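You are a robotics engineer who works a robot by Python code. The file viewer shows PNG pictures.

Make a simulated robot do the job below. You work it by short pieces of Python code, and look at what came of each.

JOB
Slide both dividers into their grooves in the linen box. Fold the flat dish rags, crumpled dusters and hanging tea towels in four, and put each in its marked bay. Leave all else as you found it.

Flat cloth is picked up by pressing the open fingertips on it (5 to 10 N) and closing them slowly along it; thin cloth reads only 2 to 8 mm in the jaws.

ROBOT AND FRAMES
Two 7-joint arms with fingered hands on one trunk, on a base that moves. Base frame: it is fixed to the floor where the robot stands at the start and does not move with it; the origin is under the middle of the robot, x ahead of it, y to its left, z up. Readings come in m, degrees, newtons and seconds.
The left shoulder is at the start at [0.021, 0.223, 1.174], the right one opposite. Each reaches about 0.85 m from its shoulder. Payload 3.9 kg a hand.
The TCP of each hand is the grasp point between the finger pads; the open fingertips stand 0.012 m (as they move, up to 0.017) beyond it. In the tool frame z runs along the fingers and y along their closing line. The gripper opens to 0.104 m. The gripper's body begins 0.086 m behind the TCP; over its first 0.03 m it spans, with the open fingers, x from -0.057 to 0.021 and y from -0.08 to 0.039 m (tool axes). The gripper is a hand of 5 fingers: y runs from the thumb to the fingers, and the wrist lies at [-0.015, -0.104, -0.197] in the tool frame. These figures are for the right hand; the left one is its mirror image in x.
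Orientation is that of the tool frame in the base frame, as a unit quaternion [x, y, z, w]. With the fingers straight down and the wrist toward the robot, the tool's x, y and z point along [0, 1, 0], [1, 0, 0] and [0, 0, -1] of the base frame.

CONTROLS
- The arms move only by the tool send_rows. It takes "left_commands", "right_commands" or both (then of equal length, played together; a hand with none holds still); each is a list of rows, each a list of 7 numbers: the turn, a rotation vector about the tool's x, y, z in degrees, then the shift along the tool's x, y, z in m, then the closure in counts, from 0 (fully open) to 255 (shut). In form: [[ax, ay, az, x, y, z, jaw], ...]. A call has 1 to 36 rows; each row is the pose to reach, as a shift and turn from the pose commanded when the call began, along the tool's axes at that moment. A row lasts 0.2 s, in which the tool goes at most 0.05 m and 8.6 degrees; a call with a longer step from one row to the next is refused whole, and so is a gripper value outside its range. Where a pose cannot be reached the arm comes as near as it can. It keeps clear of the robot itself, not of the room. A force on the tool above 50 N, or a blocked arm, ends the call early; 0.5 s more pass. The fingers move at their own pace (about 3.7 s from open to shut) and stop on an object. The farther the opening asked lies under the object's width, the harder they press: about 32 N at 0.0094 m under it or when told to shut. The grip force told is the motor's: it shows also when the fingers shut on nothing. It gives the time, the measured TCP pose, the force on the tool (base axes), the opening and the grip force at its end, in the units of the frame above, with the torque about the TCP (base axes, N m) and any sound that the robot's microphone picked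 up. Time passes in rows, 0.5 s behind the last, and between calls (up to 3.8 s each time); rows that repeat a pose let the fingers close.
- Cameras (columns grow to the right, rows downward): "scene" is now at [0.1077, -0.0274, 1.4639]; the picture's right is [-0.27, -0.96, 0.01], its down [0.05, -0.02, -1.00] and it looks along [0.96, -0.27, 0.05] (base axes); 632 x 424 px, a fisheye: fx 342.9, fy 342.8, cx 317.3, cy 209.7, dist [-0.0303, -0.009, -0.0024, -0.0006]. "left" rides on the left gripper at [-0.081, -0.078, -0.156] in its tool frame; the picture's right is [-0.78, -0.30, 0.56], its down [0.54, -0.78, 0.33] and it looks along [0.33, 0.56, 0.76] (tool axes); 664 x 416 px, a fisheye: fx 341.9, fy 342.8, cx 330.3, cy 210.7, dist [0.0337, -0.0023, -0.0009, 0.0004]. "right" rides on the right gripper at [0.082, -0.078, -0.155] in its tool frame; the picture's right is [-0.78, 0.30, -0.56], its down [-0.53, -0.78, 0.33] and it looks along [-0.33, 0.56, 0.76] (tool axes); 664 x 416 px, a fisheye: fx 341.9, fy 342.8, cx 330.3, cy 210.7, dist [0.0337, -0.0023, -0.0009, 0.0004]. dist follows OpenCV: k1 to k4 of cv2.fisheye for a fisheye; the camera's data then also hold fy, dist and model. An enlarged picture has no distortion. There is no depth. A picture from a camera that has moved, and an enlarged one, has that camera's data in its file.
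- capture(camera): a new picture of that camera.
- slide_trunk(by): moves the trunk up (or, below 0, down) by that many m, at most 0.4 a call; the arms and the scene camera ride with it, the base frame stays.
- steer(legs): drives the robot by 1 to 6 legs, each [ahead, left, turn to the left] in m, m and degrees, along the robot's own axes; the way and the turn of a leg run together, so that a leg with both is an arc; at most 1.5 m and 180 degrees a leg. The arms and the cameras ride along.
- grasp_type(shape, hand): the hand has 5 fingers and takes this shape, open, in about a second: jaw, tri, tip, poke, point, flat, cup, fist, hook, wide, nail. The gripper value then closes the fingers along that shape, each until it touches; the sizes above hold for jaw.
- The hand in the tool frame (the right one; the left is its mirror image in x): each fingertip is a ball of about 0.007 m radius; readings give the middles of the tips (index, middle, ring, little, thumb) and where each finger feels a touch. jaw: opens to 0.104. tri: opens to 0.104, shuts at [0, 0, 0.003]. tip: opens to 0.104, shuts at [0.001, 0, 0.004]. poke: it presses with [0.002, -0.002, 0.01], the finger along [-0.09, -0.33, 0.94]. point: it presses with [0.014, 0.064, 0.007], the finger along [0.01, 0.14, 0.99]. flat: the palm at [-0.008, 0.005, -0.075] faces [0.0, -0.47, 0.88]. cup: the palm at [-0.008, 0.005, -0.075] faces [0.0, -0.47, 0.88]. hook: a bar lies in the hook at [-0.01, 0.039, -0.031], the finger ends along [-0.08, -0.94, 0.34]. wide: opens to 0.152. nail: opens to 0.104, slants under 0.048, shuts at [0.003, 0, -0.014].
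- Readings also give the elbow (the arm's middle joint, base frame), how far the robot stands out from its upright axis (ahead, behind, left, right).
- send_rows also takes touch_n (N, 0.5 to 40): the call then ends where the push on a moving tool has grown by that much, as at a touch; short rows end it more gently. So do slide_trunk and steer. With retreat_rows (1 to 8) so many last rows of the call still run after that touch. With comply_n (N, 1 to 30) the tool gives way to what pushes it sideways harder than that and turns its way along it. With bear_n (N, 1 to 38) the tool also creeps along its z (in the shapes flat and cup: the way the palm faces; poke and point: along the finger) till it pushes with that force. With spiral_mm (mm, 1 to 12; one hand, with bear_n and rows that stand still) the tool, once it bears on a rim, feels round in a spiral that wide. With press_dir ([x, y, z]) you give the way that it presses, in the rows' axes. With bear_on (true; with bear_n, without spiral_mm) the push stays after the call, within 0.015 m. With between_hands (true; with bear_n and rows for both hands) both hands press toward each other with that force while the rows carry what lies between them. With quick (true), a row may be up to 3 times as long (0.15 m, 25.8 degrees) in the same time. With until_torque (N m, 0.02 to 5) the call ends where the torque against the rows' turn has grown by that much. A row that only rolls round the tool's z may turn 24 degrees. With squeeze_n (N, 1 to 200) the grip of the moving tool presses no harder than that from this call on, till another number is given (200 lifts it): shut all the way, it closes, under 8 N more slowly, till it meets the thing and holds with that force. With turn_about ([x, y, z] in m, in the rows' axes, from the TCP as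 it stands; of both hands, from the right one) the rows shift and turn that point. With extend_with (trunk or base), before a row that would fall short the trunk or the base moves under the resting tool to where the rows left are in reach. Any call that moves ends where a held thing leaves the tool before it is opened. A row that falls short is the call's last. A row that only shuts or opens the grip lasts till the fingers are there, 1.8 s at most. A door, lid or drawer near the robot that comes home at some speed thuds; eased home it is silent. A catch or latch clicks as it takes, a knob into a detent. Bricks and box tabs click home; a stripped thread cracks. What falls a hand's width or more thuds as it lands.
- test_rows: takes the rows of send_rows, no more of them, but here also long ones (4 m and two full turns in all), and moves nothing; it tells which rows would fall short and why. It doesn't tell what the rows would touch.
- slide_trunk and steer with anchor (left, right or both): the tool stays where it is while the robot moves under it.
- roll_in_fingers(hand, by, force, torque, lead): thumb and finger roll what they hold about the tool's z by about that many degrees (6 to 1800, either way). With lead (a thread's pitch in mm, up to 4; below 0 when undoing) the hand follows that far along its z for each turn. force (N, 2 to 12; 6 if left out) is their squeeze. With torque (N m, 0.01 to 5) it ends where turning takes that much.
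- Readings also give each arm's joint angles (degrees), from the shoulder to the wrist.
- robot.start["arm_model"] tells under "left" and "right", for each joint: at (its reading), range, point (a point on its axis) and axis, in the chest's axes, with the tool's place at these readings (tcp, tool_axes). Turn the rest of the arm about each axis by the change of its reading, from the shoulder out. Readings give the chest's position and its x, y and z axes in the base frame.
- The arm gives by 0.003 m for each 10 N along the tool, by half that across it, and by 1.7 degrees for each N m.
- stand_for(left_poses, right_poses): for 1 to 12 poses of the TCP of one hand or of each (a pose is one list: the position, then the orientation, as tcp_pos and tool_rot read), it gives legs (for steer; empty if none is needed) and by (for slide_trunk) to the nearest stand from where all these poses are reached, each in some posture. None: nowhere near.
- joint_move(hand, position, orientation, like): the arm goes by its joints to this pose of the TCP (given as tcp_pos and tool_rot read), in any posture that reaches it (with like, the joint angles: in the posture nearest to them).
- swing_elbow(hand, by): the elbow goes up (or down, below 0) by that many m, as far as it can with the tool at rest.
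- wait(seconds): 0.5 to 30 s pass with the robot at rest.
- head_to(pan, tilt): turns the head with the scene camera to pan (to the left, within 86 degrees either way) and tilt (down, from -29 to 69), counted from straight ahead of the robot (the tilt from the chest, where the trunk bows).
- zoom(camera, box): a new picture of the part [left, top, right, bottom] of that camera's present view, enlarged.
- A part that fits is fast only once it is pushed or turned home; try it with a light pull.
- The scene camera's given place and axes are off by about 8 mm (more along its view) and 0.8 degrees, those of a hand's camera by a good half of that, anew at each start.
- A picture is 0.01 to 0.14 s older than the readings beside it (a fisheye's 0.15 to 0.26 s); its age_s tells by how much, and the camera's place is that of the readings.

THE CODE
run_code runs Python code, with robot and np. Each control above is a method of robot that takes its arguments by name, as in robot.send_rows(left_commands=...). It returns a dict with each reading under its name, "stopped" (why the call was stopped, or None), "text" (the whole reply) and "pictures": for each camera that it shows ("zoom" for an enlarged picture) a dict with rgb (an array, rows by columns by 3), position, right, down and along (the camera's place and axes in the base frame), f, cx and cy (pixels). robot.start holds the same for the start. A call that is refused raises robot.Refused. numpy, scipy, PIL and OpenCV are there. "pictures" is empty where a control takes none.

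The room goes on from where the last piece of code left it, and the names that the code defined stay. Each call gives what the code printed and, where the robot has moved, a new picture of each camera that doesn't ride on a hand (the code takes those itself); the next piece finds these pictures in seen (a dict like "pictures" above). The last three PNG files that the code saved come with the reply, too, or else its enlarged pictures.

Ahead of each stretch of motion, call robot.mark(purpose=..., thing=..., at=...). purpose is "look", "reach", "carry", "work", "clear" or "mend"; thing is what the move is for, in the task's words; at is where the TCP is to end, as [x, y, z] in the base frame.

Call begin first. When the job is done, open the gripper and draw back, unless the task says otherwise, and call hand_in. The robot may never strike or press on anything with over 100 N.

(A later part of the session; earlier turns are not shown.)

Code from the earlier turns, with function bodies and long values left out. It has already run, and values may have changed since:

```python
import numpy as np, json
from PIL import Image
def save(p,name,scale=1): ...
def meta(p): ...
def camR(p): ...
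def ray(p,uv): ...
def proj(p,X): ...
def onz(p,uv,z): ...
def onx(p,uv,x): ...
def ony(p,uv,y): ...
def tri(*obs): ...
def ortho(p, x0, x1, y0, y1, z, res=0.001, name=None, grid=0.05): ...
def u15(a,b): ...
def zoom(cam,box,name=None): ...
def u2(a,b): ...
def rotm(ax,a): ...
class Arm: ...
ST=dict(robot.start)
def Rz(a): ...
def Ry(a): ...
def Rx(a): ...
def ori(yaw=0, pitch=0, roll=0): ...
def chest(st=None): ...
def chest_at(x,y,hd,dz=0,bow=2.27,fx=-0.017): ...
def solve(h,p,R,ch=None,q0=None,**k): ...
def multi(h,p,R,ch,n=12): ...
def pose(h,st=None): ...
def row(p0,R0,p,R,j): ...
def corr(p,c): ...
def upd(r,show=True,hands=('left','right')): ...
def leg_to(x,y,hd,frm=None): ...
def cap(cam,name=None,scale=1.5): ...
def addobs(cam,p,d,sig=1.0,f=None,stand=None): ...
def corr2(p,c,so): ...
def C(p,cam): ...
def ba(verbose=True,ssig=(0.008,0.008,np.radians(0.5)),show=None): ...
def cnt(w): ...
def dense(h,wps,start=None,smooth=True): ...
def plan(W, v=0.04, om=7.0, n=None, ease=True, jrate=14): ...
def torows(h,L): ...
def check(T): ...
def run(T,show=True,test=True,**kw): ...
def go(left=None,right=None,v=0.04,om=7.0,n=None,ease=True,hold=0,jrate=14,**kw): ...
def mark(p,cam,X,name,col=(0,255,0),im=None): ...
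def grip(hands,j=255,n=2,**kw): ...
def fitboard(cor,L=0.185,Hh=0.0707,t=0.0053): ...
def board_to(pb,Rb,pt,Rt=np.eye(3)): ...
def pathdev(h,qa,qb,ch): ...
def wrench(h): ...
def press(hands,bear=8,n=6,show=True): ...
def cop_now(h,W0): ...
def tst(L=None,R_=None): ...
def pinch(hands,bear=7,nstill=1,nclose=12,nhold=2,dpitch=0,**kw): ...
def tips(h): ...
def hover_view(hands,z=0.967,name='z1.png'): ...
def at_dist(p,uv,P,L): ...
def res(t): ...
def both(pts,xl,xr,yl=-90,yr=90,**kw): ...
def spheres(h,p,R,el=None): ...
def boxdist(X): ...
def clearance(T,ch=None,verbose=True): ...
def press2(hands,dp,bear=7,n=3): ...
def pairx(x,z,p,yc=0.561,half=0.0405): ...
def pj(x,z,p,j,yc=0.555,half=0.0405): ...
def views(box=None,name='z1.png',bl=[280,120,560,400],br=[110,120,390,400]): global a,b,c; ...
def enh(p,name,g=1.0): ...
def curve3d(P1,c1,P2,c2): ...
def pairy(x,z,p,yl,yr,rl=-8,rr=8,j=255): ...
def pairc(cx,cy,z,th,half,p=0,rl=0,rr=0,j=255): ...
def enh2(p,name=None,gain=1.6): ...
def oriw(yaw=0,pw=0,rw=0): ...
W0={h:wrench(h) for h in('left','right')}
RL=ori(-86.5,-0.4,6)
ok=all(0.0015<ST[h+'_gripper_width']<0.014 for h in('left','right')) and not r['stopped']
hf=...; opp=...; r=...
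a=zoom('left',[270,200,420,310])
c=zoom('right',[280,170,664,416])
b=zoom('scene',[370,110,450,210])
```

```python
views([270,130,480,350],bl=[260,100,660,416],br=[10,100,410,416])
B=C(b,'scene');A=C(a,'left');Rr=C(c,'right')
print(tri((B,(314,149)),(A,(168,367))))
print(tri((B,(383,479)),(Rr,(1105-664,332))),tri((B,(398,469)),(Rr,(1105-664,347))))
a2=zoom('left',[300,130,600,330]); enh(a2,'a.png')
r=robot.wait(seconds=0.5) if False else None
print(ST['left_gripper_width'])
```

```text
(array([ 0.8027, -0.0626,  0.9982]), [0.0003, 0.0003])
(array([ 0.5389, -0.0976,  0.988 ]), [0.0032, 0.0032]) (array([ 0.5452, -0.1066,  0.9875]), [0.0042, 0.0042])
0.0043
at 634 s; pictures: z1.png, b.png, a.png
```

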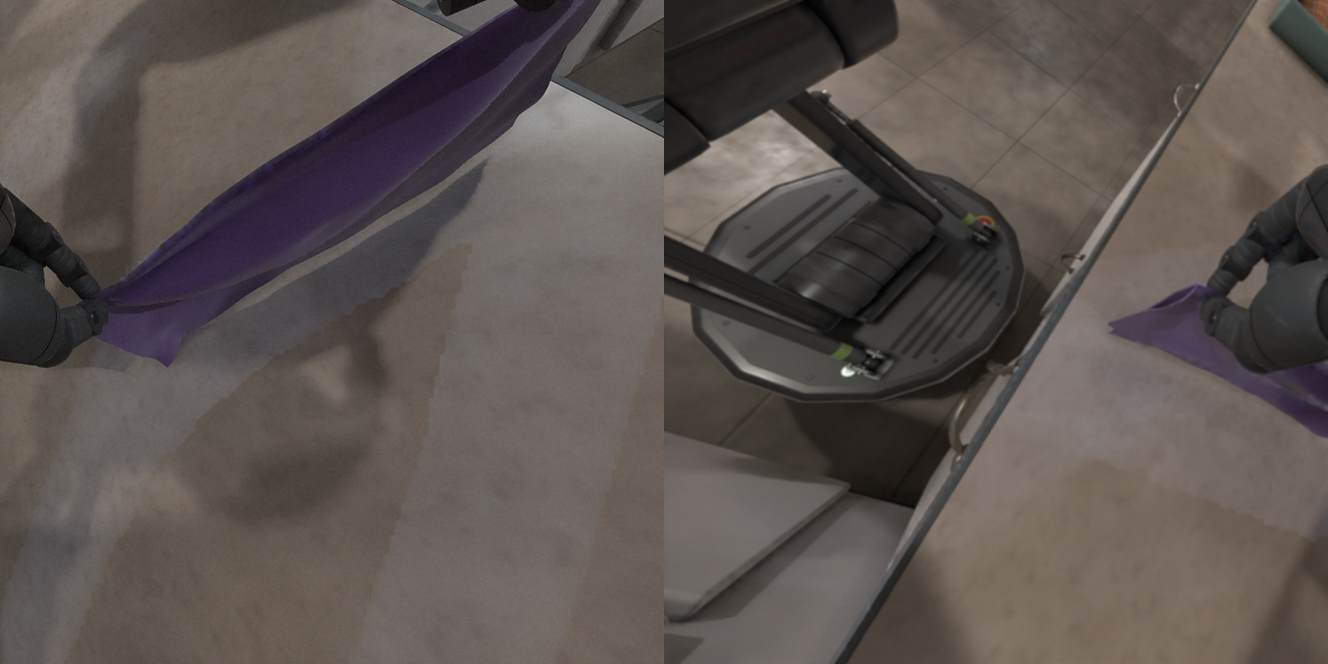

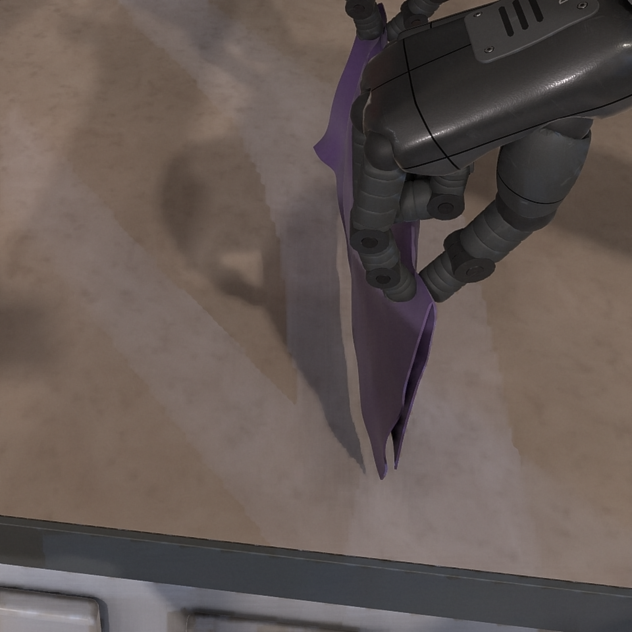

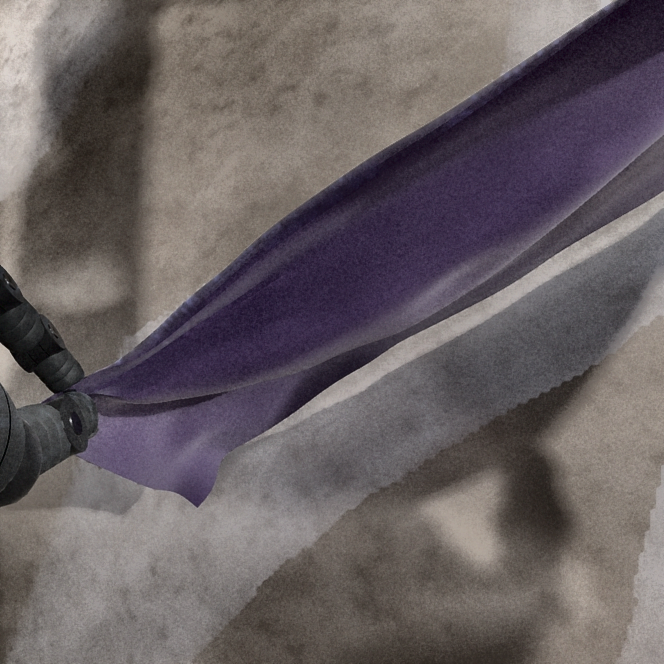

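```python
y0=-0.0875; cx=0.668
pts=[(0.006,1.098,0),(0.025,1.084,0),(0.048,1.073,1),(0.078,1.059,3),(0.112,1.043,8),(0.142,1.023,14),(0.167,1.001,21),(0.182,0.988,25)]
P=[opp(cx,y0+d,z,0,hf,p,5) for d,z,p in pts]
W={'left':[p[0] for p in P],'right':[p[1] for p in P]}
print(tst(W['left'],W['right']))
robot.mark(purpose='work',thing='purple duster, first fold',at=[0.56,0.095,0.988])
T=plan(W,v=0.028); o=clearance(T); r=run(T)
views([220,160,430,350],bl=[290,110,664,400],br=[100,150,400,416])
```

```text
every row is in reach
rows 11 hands 0.077 (row 0, spheres 11/6) box 0.078 (row 10) top 0.028 wall 0.309 ik 0.0000
t 637.8 stopped: None base [0.201, -0.0128, -0.7] chest [0.1825, -0.0147, 1.1811]
  left [0.7772 0.0945 0.9875] ypr [-90.1  25.3   4.9] F [0.1, 0.0, 0.0] M [0.0, 0.01, -0.02] w 0.0045 g 6.8 q [70.0, 34.2, -57.2, 63.7, 121.1, -70.6, -73.4] el [0.49, 0.373, 1.085]
  right [0.5599 0.095  0.9864] ypr [ 89.9 -25.2  -0. ] F [-0.3, 0.0, 0.0] M [-0.01, -0.07, -0.03] w 0.0092 g 14.7 q [108.7, -2.3, -102.9, 88.1, 108.4, -65.7, -4.4] el [0.531, -0.212, 1.27]
  | left joints allow a turn about the tool's z of: [50.0, -50.0]
  | right joints allow a turn about the tool's z of: [60.0, -70.0]
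at 638 s; pictures: scene, z1.png, b.png
```

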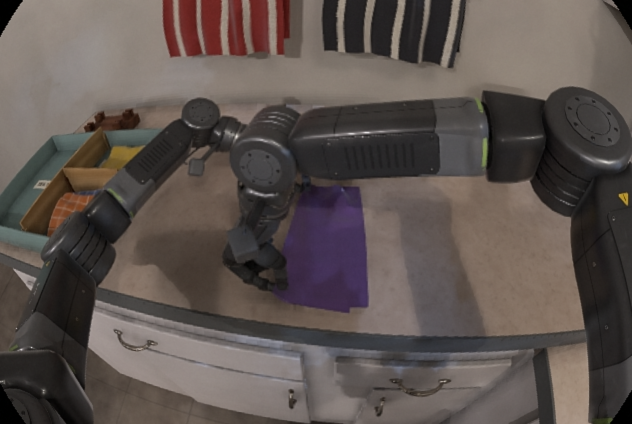

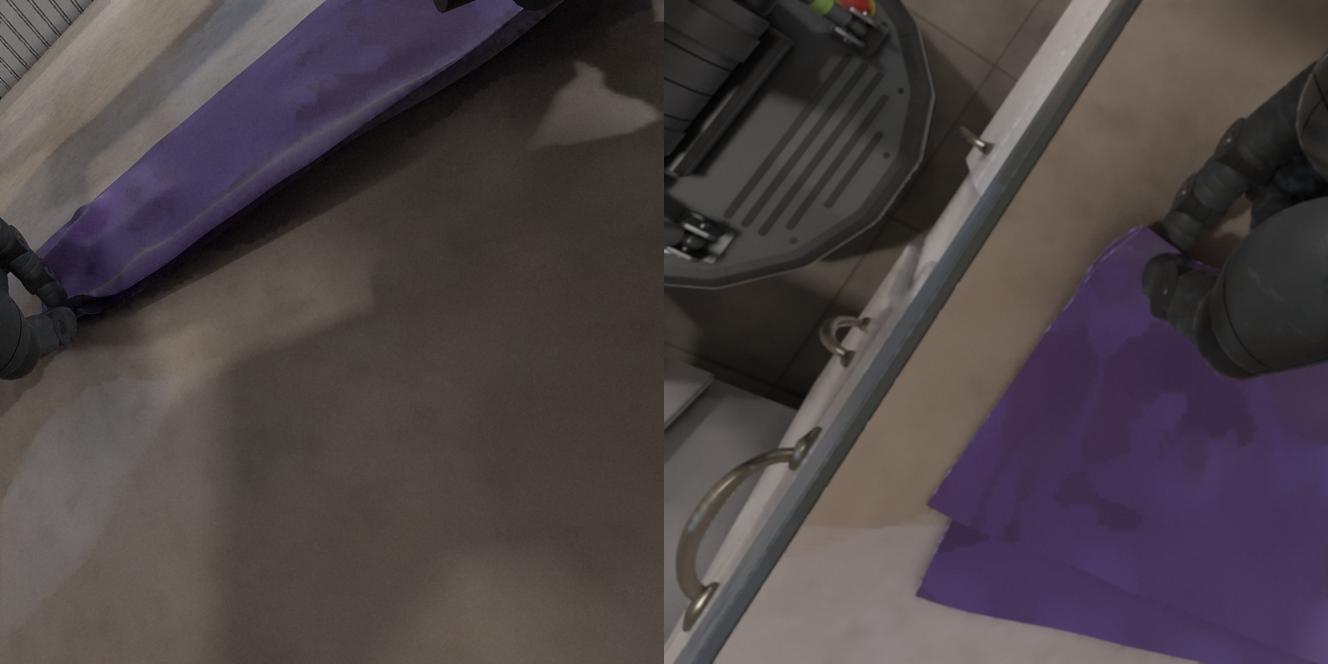

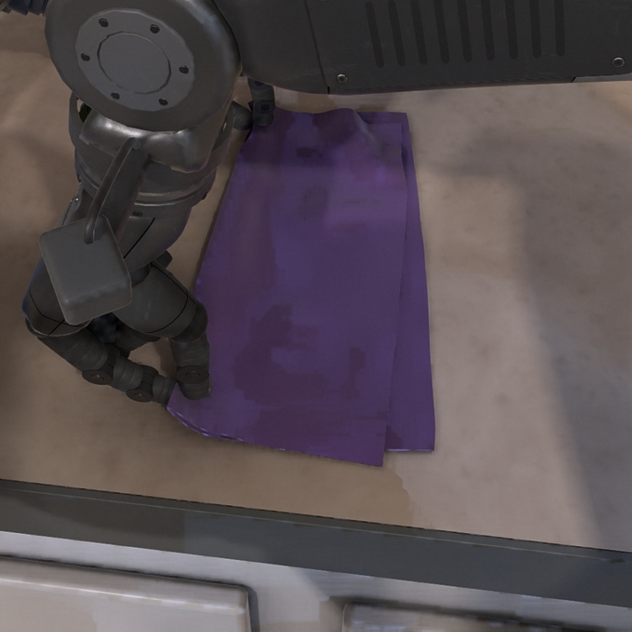

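```python
robot.mark(purpose='clear',thing='purple duster',at=[0.56,0.107,1.025])
j=cnt(0.03)
P=[opp(cx,0.097,0.991,0,hf,25,5,0,j),opp(cx,0.109,1.025,0,hf,20,3,0,j)]
r=go(left=[p[0] for p in P],right=[p[1] for p in P],v=0.02)
robot.mark(purpose='reach',thing='purple duster, middle line of the half',at=[0.668,0.0,0.98])
j=cnt(0.065); RL=ori(0,-0.3,-26); RR=ori(0,-0.3,29)
W={'left':[((0.76,0.12,1.06),ori(-68,8,-5),j),((0.70,0.125,1.06),ori(-20,0,-20),j),((0.668,0.10,1.02),RL,j)],
   'right':[((0.565,0.055,1.06),ori(68,-8,6),j),((0.615,-0.03,1.06),ori(23,0,23),j),((0.668,-0.02,1.02),RR,j)]}
T=plan(W); o=clearance(T); assert o[:,0].min()>0.02; r=run(T)
views([220,160,430,350],bl=[260,60,660,416],br=[10,60,410,416])
o1=ortho(C(a,'left'),0.50,0.84,-0.08,0.16,0.970,res=0.0005,name='o.png');o2=ortho(C(c,'right'),0.50,0.84,-0.08,0.16,0.970,res=0.0005,name='o2.png')
Image.fromarray(np.hstack([np.array(Image.open('o.png')),np.array(Image.open('o2.png'))])).save('o.png'); Image.fromarray(np.hstack([enh(a,None),enh(c,None)])).save('z1.png'); enh(b,'b.png')
```

```text
t 640.7 stopped: None base [0.201, -0.0128, -0.7] chest [0.1828, -0.0145, 1.1801]
  left [0.777  0.1098 1.0247] ypr [-89.9  19.8   3.4] F [0.0, -0.1, 0.1] M [0.02, 0.0, -0.02] w 0.0283 g 0.0 q [77.6, 34.8, -60.9, 62.9, 120.1, -75.4, -68.0] el [0.499, 0.375, 1.119]
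  right [0.5595 0.1091 1.0245] ypr [ 89.9 -20.1  -0. ] F [0.0, 0.1, -0.2] M [-0.01, -0.03, -0.03] w 0.0289 g 0.1 q [105.4, -0.1, -92.6, 88.2, 104.3, -70.9, -3.1] el [0.536, -0.224, 1.254]
  | left joints allow a turn about the tool's z of: [50.0, -230.0]
  | right joints allow a turn about the tool's z of: [80.0, -70.0]
rows 19 hands 0.072 (row 18, spheres 11/11) box 0.076 (row 0) top 0.070 wall 0.306 ik 0.0000
t 645.0 stopped: None base [0.201, -0.0128, -0.7] chest [0.1819, -0.0156, 1.18]
  left [0.6676 0.0998 1.0199] ypr [ -0.2  -0.3 -26.3] F [0.2, -0.1, 0.2] M [0.01, 0.04, -0.01] w 0.0671 g 0.1 q [86.3, 56.9, -80.6, 122.4, 62.2, -60.4, 81.1] el [0.422, 0.467, 1.163]
  right [ 0.6684 -0.0208  1.0207] ypr [ 0.  -0.5 29. ] F [0.0, -0.1, 0.3] M [-0.01, 0.05, -0.02] w 0.0658 g 0.1 q [99.0, 36.6, -96.5, 117.1, 56.1, -56.7, 102.2] el [0.488, -0.423, 1.21]
  | left joints allow a turn about the tool's z of: [220.0, -150.0]
  | right joints allow a turn about the tool's z of: [110.0, -40.0]
at 645 s; pictures: scene, o.png, z1.png, b.png
```

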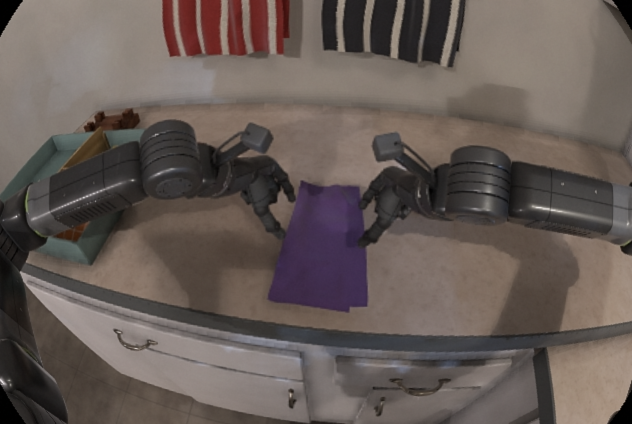

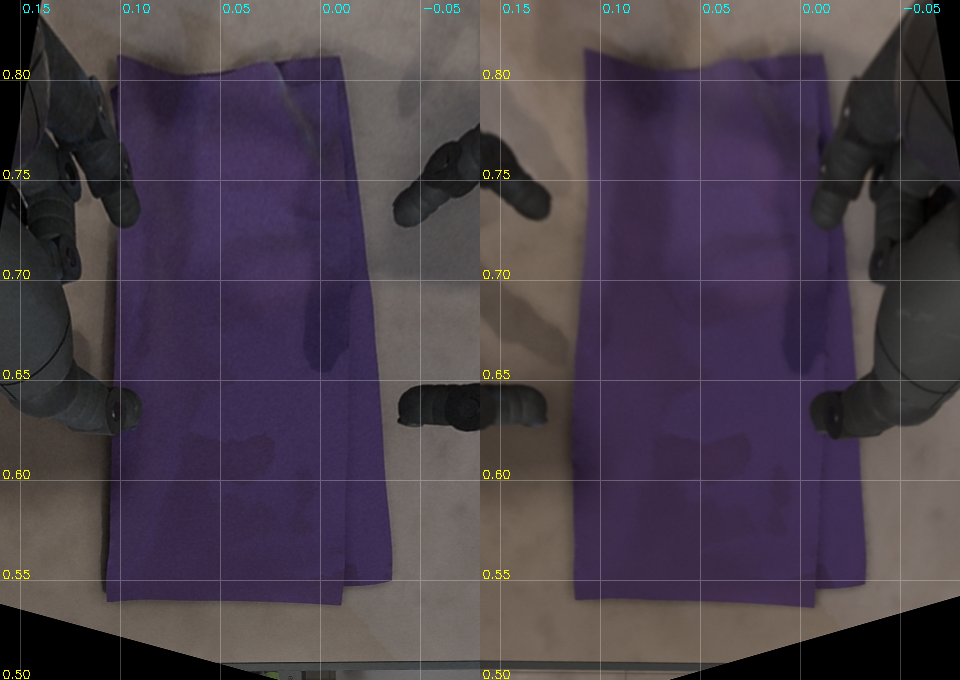

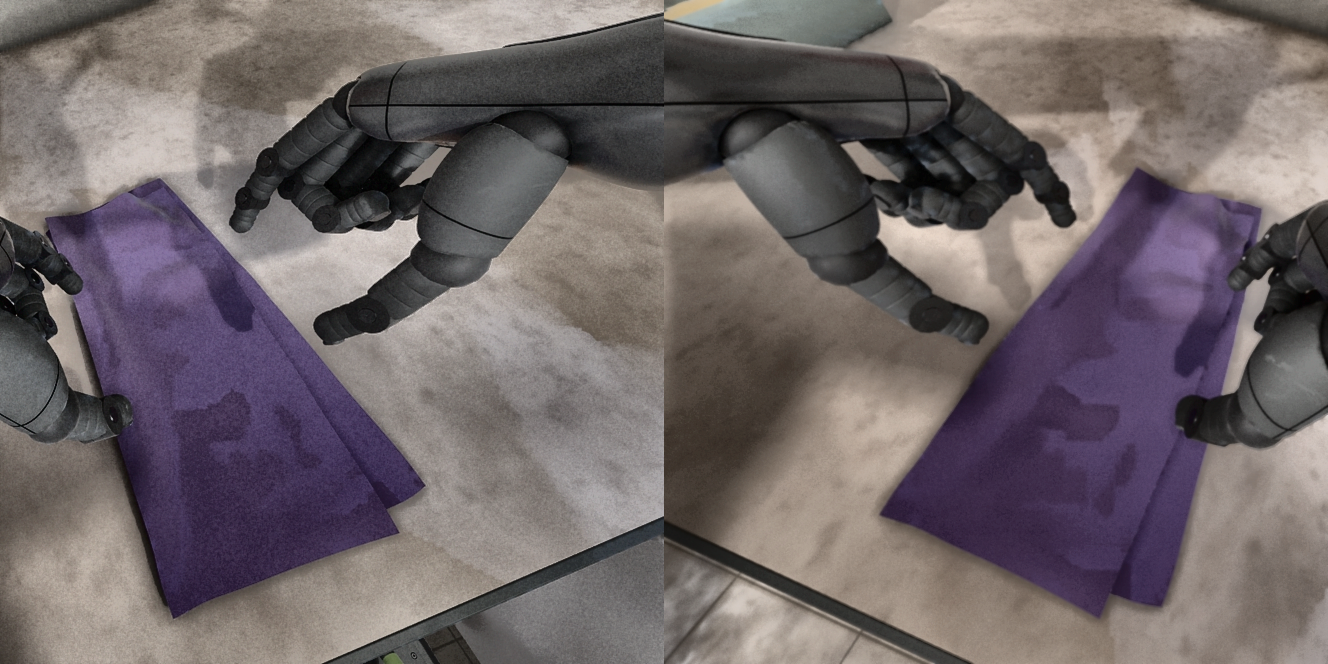

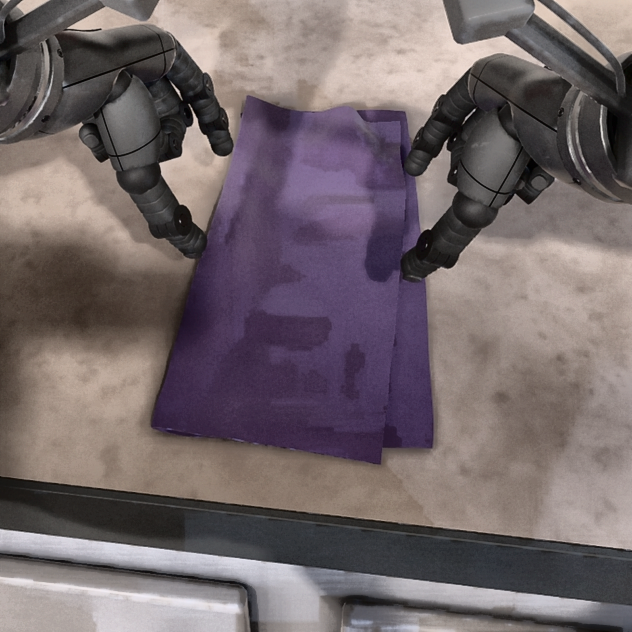

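```python
RL=ori(1,-0.5,-26); RR=ori(1,-0.3,29)
r=go(left=[((0.6735,0.097,0.988),RL)],right=[((0.675,0.0085,0.988),RR)],v=0.02)
W0={h:wrench(h) for h in('left','right')}
robot.mark(purpose='work',thing='purple duster, second fold',at=[0.675,0.015,0.978])
press2(['left','right'],{'left':0,'right':0},bear=8,n=7)
views(); Image.fromarray(np.hstack([enh(a,None),enh(c,None)])).save('z1.png')
```

```text
t 646.4 stopped: None base [0.201, -0.0128, -0.7] chest [0.1815, -0.0155, 1.182]
  left [0.6732 0.0971 0.9885] ypr [  1.   -0.6 -25.8] F [0.1, -0.3, 0.6] M [0.07, 0.05, 0.0] w 0.0671 g 0.0 q [82.3, 55.5, -82.4, 121.2, 56.3, -58.7, 83.6] el [0.426, 0.462, 1.15]
  right [0.6741 0.0086 0.9869] ypr [ 1.1 -0.2 29. ] F [0.1, -0.1, 0.1] M [0.01, 0.06, -0.01] w 0.0658 g 0.1 q [95.1, 31.0, -98.8, 113.2, 49.9, -54.9, 105.3] el [0.505, -0.396, 1.194]
  | left joints allow a turn about the tool's z of: [40.0, -110.0]
  | right joints allow a turn about the tool's z of: [110.0, -360.0]
t 648.4 stopped: None base [0.201, -0.0128, -0.7] chest [0.1802, -0.0159, 1.182]
  left [0.6738 0.0904 0.978 ] ypr [  1.1  -0.2 -25.9] F [0.4, 0.8, 7.5] M [0.01, -0.03, -0.06] w 0.0665 g 0.1 q [80.7, 54.3, -82.7, 120.8, 53.5, -58.1, 85.0] el [0.43, 0.458, 1.143]
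  right [0.6742 0.0157 0.9777] ypr [ 1.2 -0.1 29.1] F [-0.2, -1.9, 6.4] M [0.01, 0.11, 0.05] w 0.063 g 0.1 q [93.5, 29.7, -98.9, 112.1, 48.1, -54.8, 106.1] el [0.509, -0.389, 1.186]
  | left_mean force: [0.13, 0.78, 4.1]
  | left_touch: [[0.0048, 0.0431, 0.0106], -, -, -, -]
  | right_mean force: [0.22, -1.26, 3.62]
  | right_touch: [-, -, -, -, [-0.0055, -0.0443, 0.0115]]
  | left joints allow a turn about the tool's z of: [40.0, -110.0]
  | right joints allow a turn about the tool's z of: [110.0, -360.0]
left F [0.3 1.1 6.9] cop [-0.008   0.0114]
right F [-0.3 -1.8  6.3] cop [ 0.0001 -0.0079]
at 649 s; pictures: scene, z1.png
```

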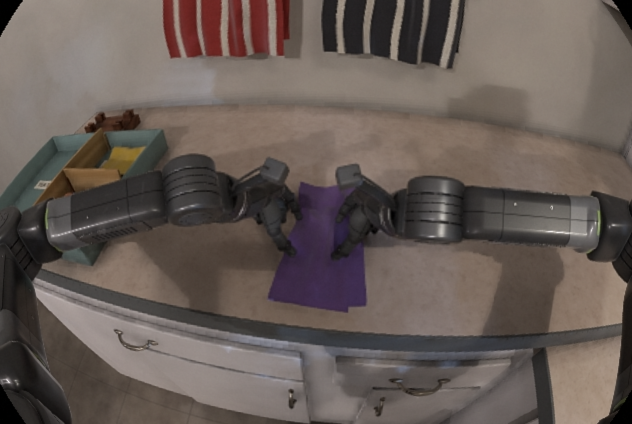

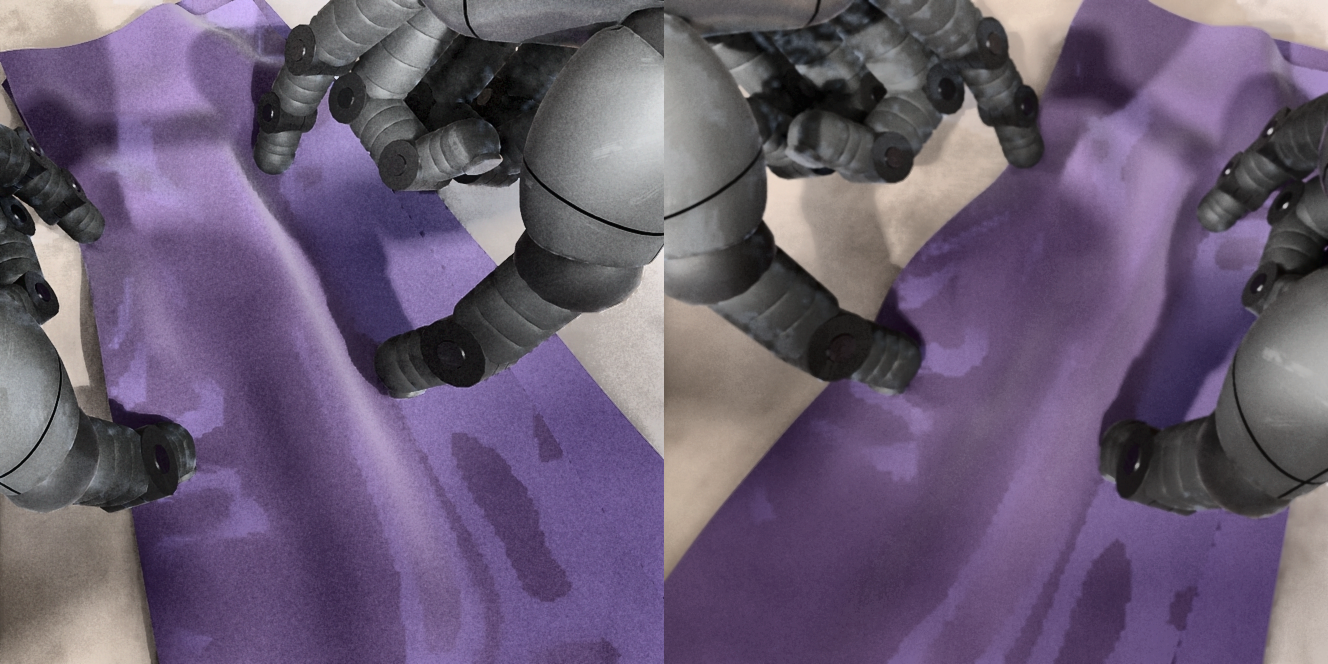

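```python
o1=ortho(C(a,'left'),0.60,0.76,-0.04,0.13,0.969,res=0.0003,name='o.png',grid=0.02);o2=ortho(C(c,'right'),0.60,0.76,-0.04,0.13,0.969,res=0.0003,name='o2.png',grid=0.02)
Image.fromarray(np.hstack([np.array(Image.open('o.png')),np.array(Image.open('o2.png'))])).save('o.png')
print(tips('left'),tips('right'))
```

```text
[[0.7139 0.0884 0.9742]
 [0.6688 0.1194 1.016 ]
 [0.6665 0.1372 1.0175]
 [0.6646 0.1498 1.018 ]
 [0.6326 0.0876 0.9756]] [[ 0.7143  0.0173  0.9748]
 [ 0.6722 -0.0151  1.0137]
 [ 0.6688 -0.0337  1.0137]
 [ 0.6678 -0.0464  1.0141]
 [ 0.6339  0.0174  0.9758]]
at 649 s; pictures: o2.png, o.png
```

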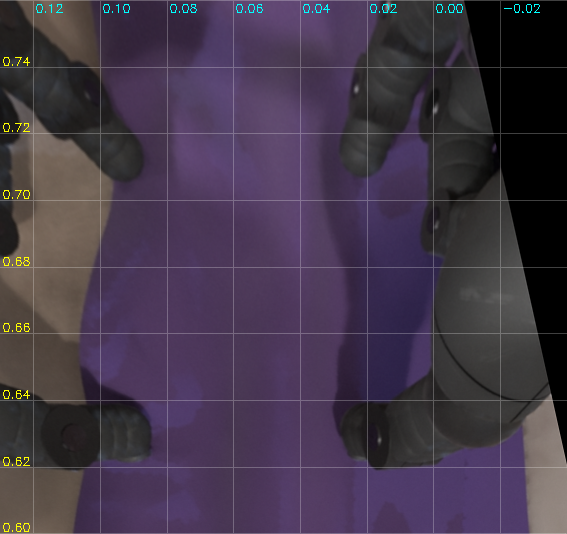

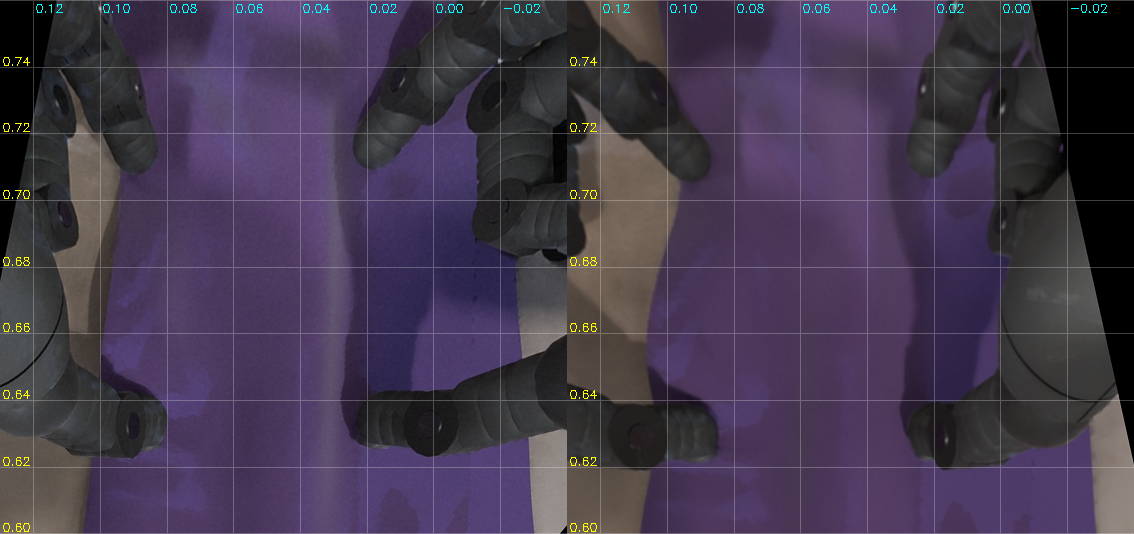

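```python
r=pinch(['left','right'],bear=8,nstill=1,nclose=12,nhold=2,dpitch={'left':0.25,'right':-0.15},squeeze_n=15)
views(); Image.fromarray(np.hstack([enh(a,None),enh(c,None)])).save('z0.png')
ok=all(0.003<ST[h+'_gripper_width']<0.022 for h in('left','right')) and not r['stopped']
if ok:
    pl_,pr_=pose('left')[0],pose('right')[0]; cc=(pl_+pr_)/2; hf2=np.linalg.norm(pl_-pr_)/2+0.001; print(hf2)
    P=[pairc(cc[0],cc[1],1.04,1,hf2,0,-26,29),pairc(0.674,cc[1]+0.005,1.11,0,hf2,0,-26,29),pairc(0.674,cc[1]+0.02,1.158,0,hf2,0,-26,29)]
    W={'left':[p[0] for p in P],'right':[p[1] for p in P]}
    T=plan(W,v=0.028); o=clearance(T); r=run(T)
views([250,90,410,260]); Image.fromarray(np.hstack([enh(a,None),enh(c,None)])).save('z1.png'); enh(b,'b.png')
```

```text
t 658.9 stopped: None base [0.201, -0.0128, -0.7] chest [0.1795, -0.0156, 1.1821]
  left [0.6731 0.0893 0.9762] ypr [  1.1  -0.3 -26. ] F [0.4, 0.6, 8.5] M [0.0, 0.03, -0.01] w 0.0119 g 15.5 q [80.2, 54.1, -82.5, 120.7, 53.1, -58.2, 85.1] el [0.431, 0.457, 1.141]
  right [0.6737 0.0181 0.9768] ypr [ 1.3  0.  29.3] F [-1.1, -0.3, 10.0] M [0.05, 0.08, 0.0] w 0.0093 g 14.8 q [93.0, 29.5, -98.6, 112.0, 47.5, -54.9, 106.3] el [0.51, -0.3881, 1.184]
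  | left_mean force: [0.01, 0.36, 8.54]
  | right_mean force: [-0.13, -0.6, 8.43]
  | right_touch: [-, -, -, -, [-0.0034, -0.0103, 0.0105]]
  | left joints allow a turn about the tool's z of: [40.0, -110.0]
  | right joints allow a turn about the tool's z of: [110.0, -360.0]
left tips [-0.0028, 0.0067, 0.002] [-0.0028, -0.0087, 0.0019]
right tips [0.0011, 0.0081, 0.0022] [0.0016, -0.0069, 0.0025]
0.03660252800012943
rows 9 hands 0.025 (row 0, spheres 11/11) box 0.098 (row 0) top 0.038 wall 0.407 ik 0.0000
t 661.2 stopped: None base [0.201, -0.0128, -0.7] chest [0.1817, -0.0151, 1.1811]
  left [0.6743 0.1104 1.1536] ypr [ -0.2  -0.2 -25.9] F [0.1, 0.0, -0.3] M [-0.02, -0.02, -0.02] w 0.0077 g 15.2 q [100.0, 53.8, -71.5, 114.4, 81.1, -73.5, 72.7] el [0.433, 0.456, 1.216]
  right [0.675  0.038  1.1532] ypr [ 0.  -0.4 28.4] F [0.0, -0.2, 0.0] M [0.03, 0.04, -0.03] w 0.0077 g 6.6 q [111.6, 24.8, -87.3, 104.8, 75.0, -66.5, 96.2] el [0.503, -0.363, 1.284]
  | left joints allow a turn about the tool's z of: [200.0, -150.0]
  | right joints allow a turn about the tool's z of: [130.0, -180.0]
at 662 s; pictures: scene, z0.png, z1.png, b.png
```

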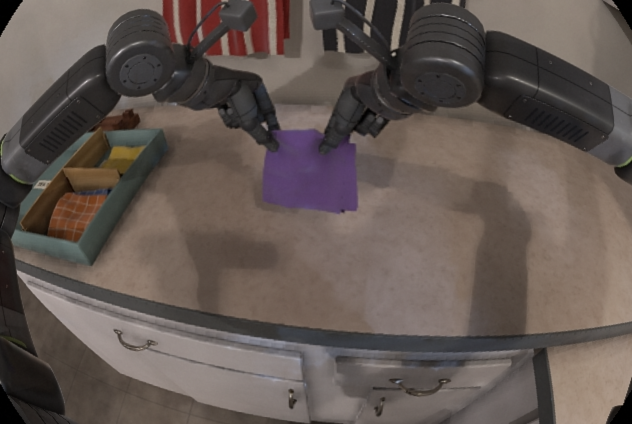

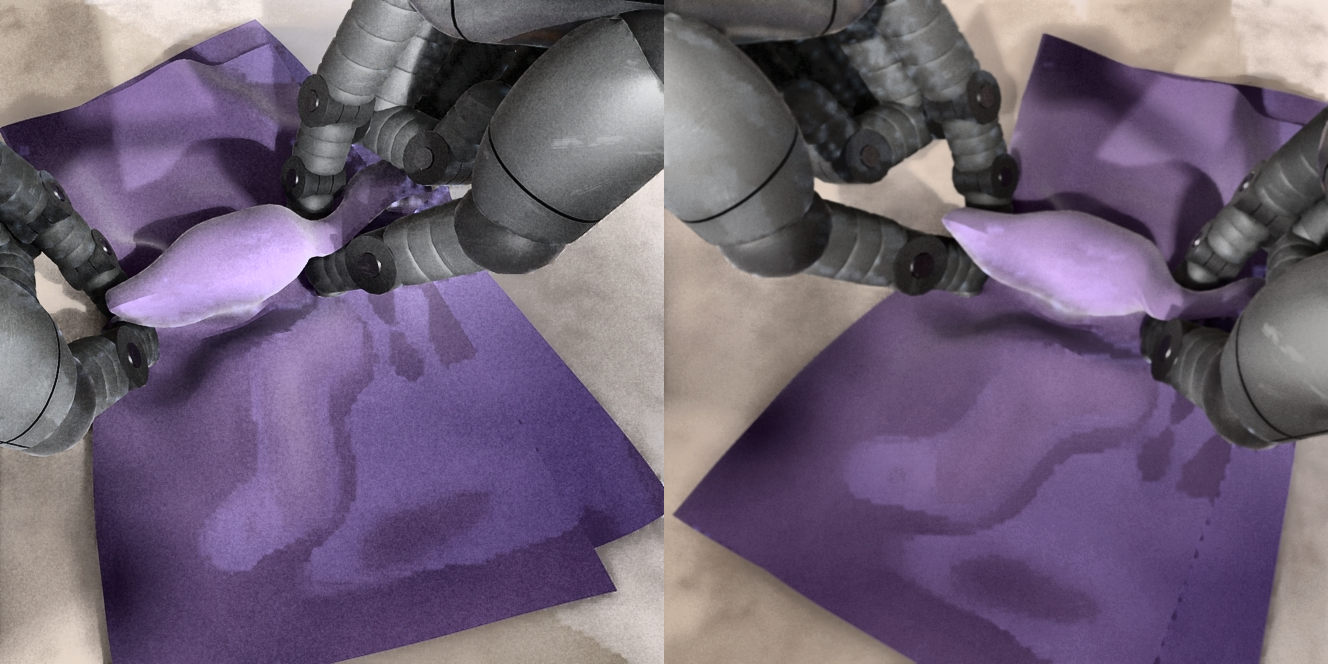

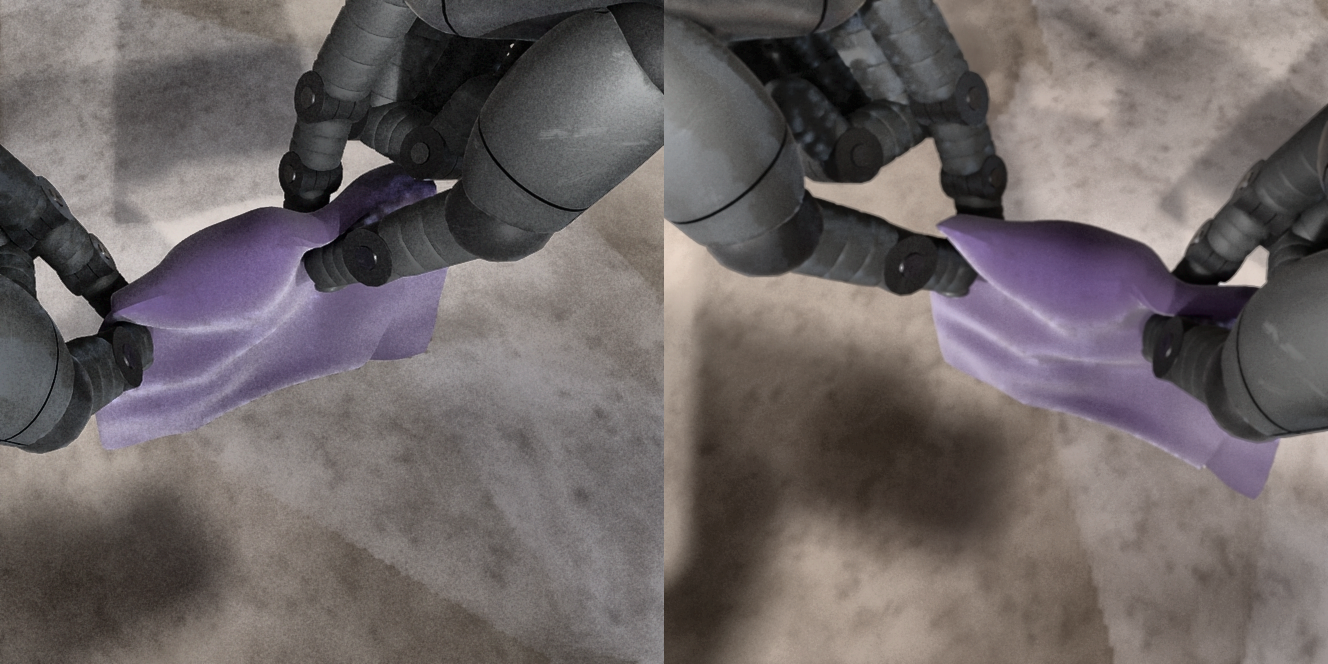

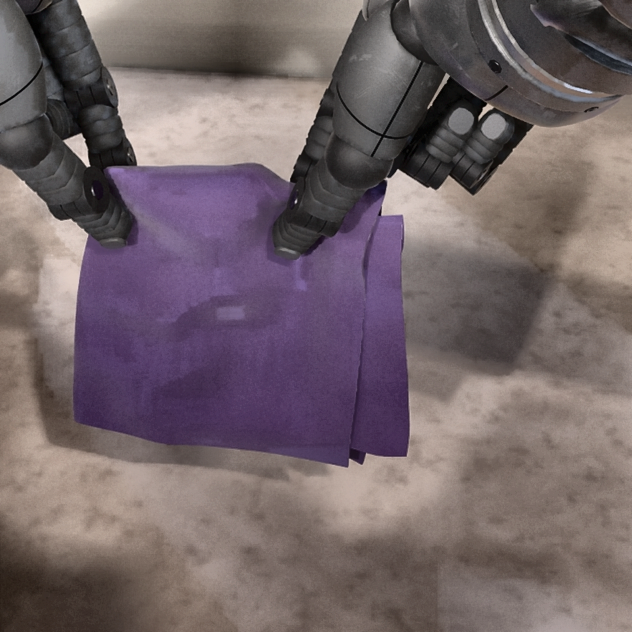

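```python
B=C(b,'scene');A=C(a,'left');Rr=C(c,'right')
print(tri((B,(75,420)),(A,(105,448)),(Rr,(945-664,358))))
print(tri((B,(347,466)),(A,(372,360)),(Rr,(1203-664,467))))
print(tri((B,(407,455)),(A,(428,351)),(Rr,(1256-664,497))))
path=[(0.728,1.112,-4),(0.78,1.08,-10),(0.825,1.06,-14),(0.848,1.044,-15)]
P=[pairc(x,0.565,z,0,hf2,p,-26,29) for x,z,p in path]
ch=chest_at(0.203,0.51,0) if True else None
clearance({'left':[p[0] for p in P],'right':[p[1] for p in P]},ch)
```

```text
(array([0.6616, 0.1336, 1.0554]), [0.0011, 0.0018, 0.002])
(array([0.6571, 0.0142, 1.0475]), [0.0018, 0.0041, 0.0024])
(array([ 0.651 , -0.0079,  1.0599]), [0.0015, 0.0016, 0.0022])
rows 4 hands 0.025 (row 0, spheres 11/11) box 0.012 (row 3) top 0.083 wall 0.225 ik 0.0000
at 662 s; pictures: none, as the robot has not moved
```

```python
robot.mark(purpose='carry',thing='purple duster to the DUSTERS bay',at=[0.848,0.528,1.044])
r=upd(robot.steer(legs=[leg_to(0.203,0.495,0)]))
print(pose('left')[0],pose('right')[0])
path=[(0.728,1.112,-4),(0.78,1.08,-10),(0.825,1.06,-14),(0.848,1.044,-15)]
P=[pairc(x,0.565,z,0,hf2,p,-26,29) for x,z,p in path]
W={'left':[p[0] for p in P],'right':[p[1] for p in P]}
T=plan(W,v=0.025); o=clearance(T); assert o[:,3].min()>0.004; r=run(T)
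views([290,110,420,230]); Image.fromarray(np.hstack([enh(a,None),enh(c,None)])).save('z1.png')
```

```text
t 665.9 stopped: None base [0.2049, 0.4913, -0.5] chest [0.1876, 0.4929, 1.1811]
  left [0.68   0.6194 1.1533] ypr [ -0.   -0.2 -26. ] F [0.2, 0.0, 0.1] M [0.01, 0.03, -0.02] w 0.0077 g 15.3 q [100.0, 53.7, -71.6, 114.4, 81.0, -73.5, 72.8] el [0.437, 0.964, 1.216]
  right [0.6809 0.5476 1.1526] ypr [-0.3 -0.4 28.6] F [0.0, -0.1, 0.0] M [0.01, 0.04, -0.03] w 0.0077 g 6.9 q [111.6, 24.8, -87.4, 105.0, 74.6, -66.6, 97.0] el [0.51, 0.145, 1.284]
[0.68   0.6194 1.1533] [0.6809 0.5476 1.1526]
rows 10 hands 0.023 (row 0, spheres 11/11) box 0.012 (row 9) top 0.083 wall 0.225 ik 0.0000
t 668.9 stopped: None base [0.2049, 0.4913, -0.5] chest [0.1892, 0.492, 1.1803]
  left [0.8475 0.6009 1.0439] ypr [ -0.1 -14.9 -26. ] F [0.2, -0.5, 0.3] M [0.09, 0.03, -0.01] w 0.0077 g 15.0 q [91.5, 28.0, -76.6, 61.5, 87.6, -69.6, 44.7] el [0.529, 0.847, 1.181]
  right [0.848  0.5276 1.0443] ypr [  0.2 -14.8  28.8] F [0.1, -0.3, 0.0] M [0.04, 0.04, -0.01] w 0.0072 g 6.7 q [95.9, 9.1, -86.3, 51.5, 91.5, -61.7, 54.6] el [0.549, 0.232, 1.203]
  | left joints allow a turn about the tool's z of: [60.0, -60.0]
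  | right joints allow a turn about the tool's z of: [40.0, -60.0]
at 669 s; pictures: scene, b.png, z1.png
```

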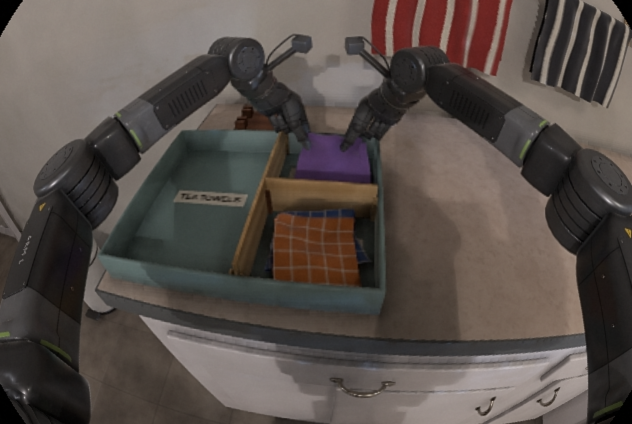

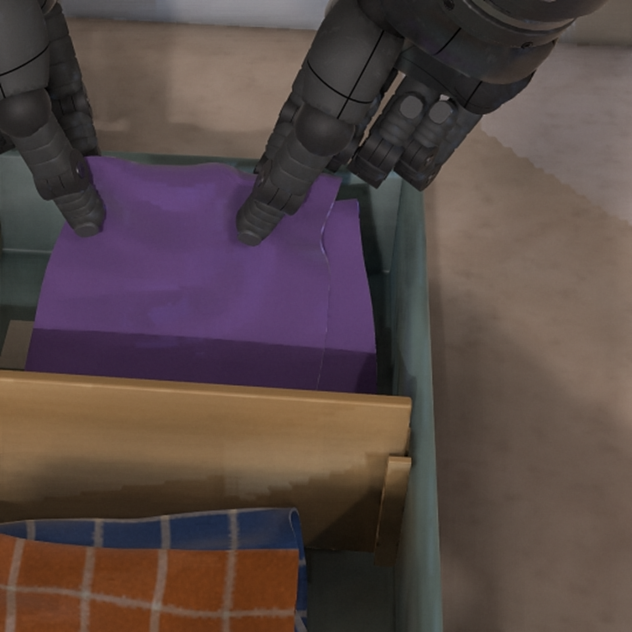

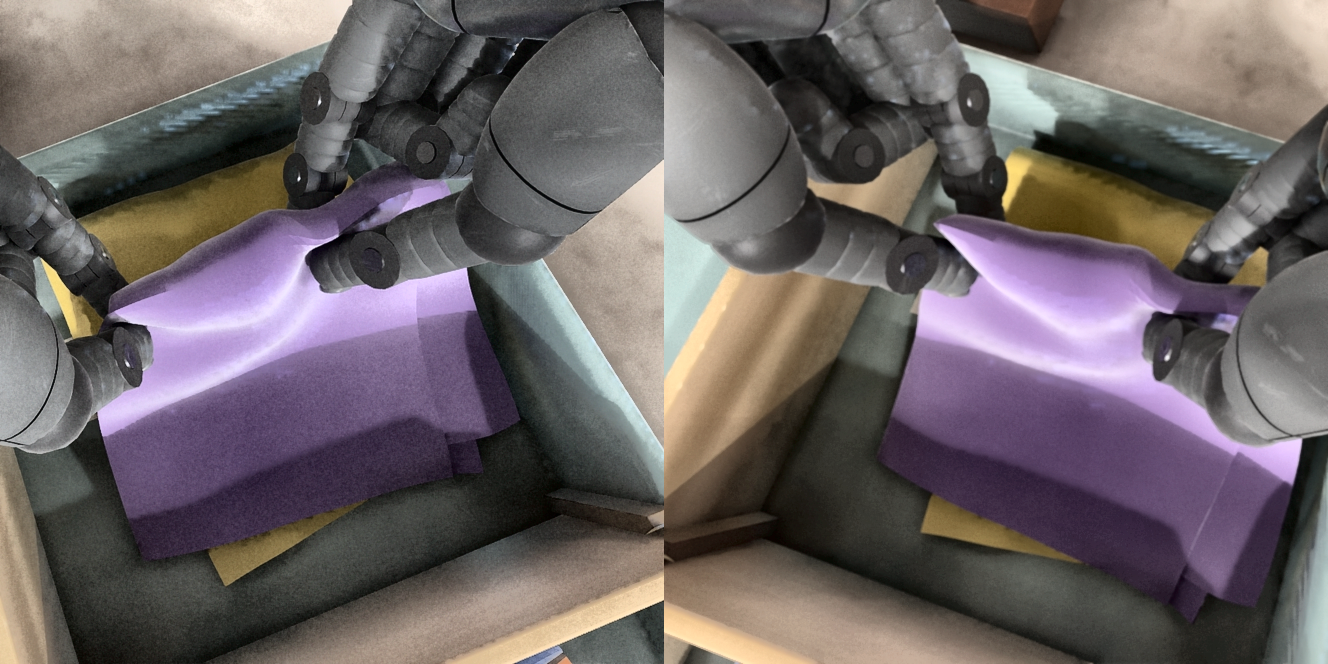

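```python
A=C(a,'left');Rr=C(c,'right')
e1=tri((A,(145,558)),(Rr,(878-664,460))); e2=tri((A,(452,477)),(Rr,(1170-664,605))); print(e1,e2)
if max(e1[0][0],e2[0][0])<0.778:
    robot.mark(purpose='clear',thing='purple duster',at=[0.85,0.528,1.10])
    j=cnt(0.032)
    path=[(0.848,1.044,-15,cnt(0.012)),(0.853,1.047,-15,j),(0.848,1.10,-8,j)]
    P=[pairc(x,0.565,z,0,hf2,p,-26,29,jj) for x,z,p,jj in path]
    W={'left':[p[0] for p in P],'right':[p[1] for p in P]}
    T=plan(W,v=0.02); o=clearance(T); r=run(T)
    views([290,110,420,230]); Image.fromarray(np.hstack([enh(a,None),enh(c,None)])).save('z1.png'); o=ortho(C(a,'left'),0.72,0.94,0.45,0.67,0.99,res=0.0004,name='o.png')
```

```text
(array([0.7712, 0.6201, 0.9848]), [0.0019, 0.0019]) (array([0.7595, 0.5048, 0.9789]), [0.0015, 0.0015])
rows 11 hands 0.025 (row 0, spheres 11/11) box 0.012 (row 2) top 0.083 wall 0.220 ik 0.0000
t 672.7 stopped: None base [0.2049, 0.4914, -0.5] chest [0.1893, 0.4921, 1.1807]
  left [0.8484 0.6014 1.0999] ypr [ -0.1  -8.3 -25.9] F [0.0, -0.2, 0.2] M [0.04, 0.0, 0.0] w 0.0304 g 0.0 q [95.2, 30.2, -74.7, 66.8, 84.7, -69.4, 47.3] el [0.522, 0.859, 1.201]
  right [0.8474 0.5283 1.0997] ypr [-0.2 -8.2 29.3] F [0.1, -0.4, 0.0] M [0.04, 0.04, 0.0] w 0.0318 g 0.1 q [101.2, 12.0, -87.3, 58.5, 89.1, -59.7, 59.7] el [0.543, 0.215, 1.233]
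  | left joints allow a turn about the tool's z of: [70.0, -70.0]
  | right joints allow a turn about the tool's z of: [40.0, -70.0]
at 673 s; pictures: scene, b.png, z1.png, o.png
```

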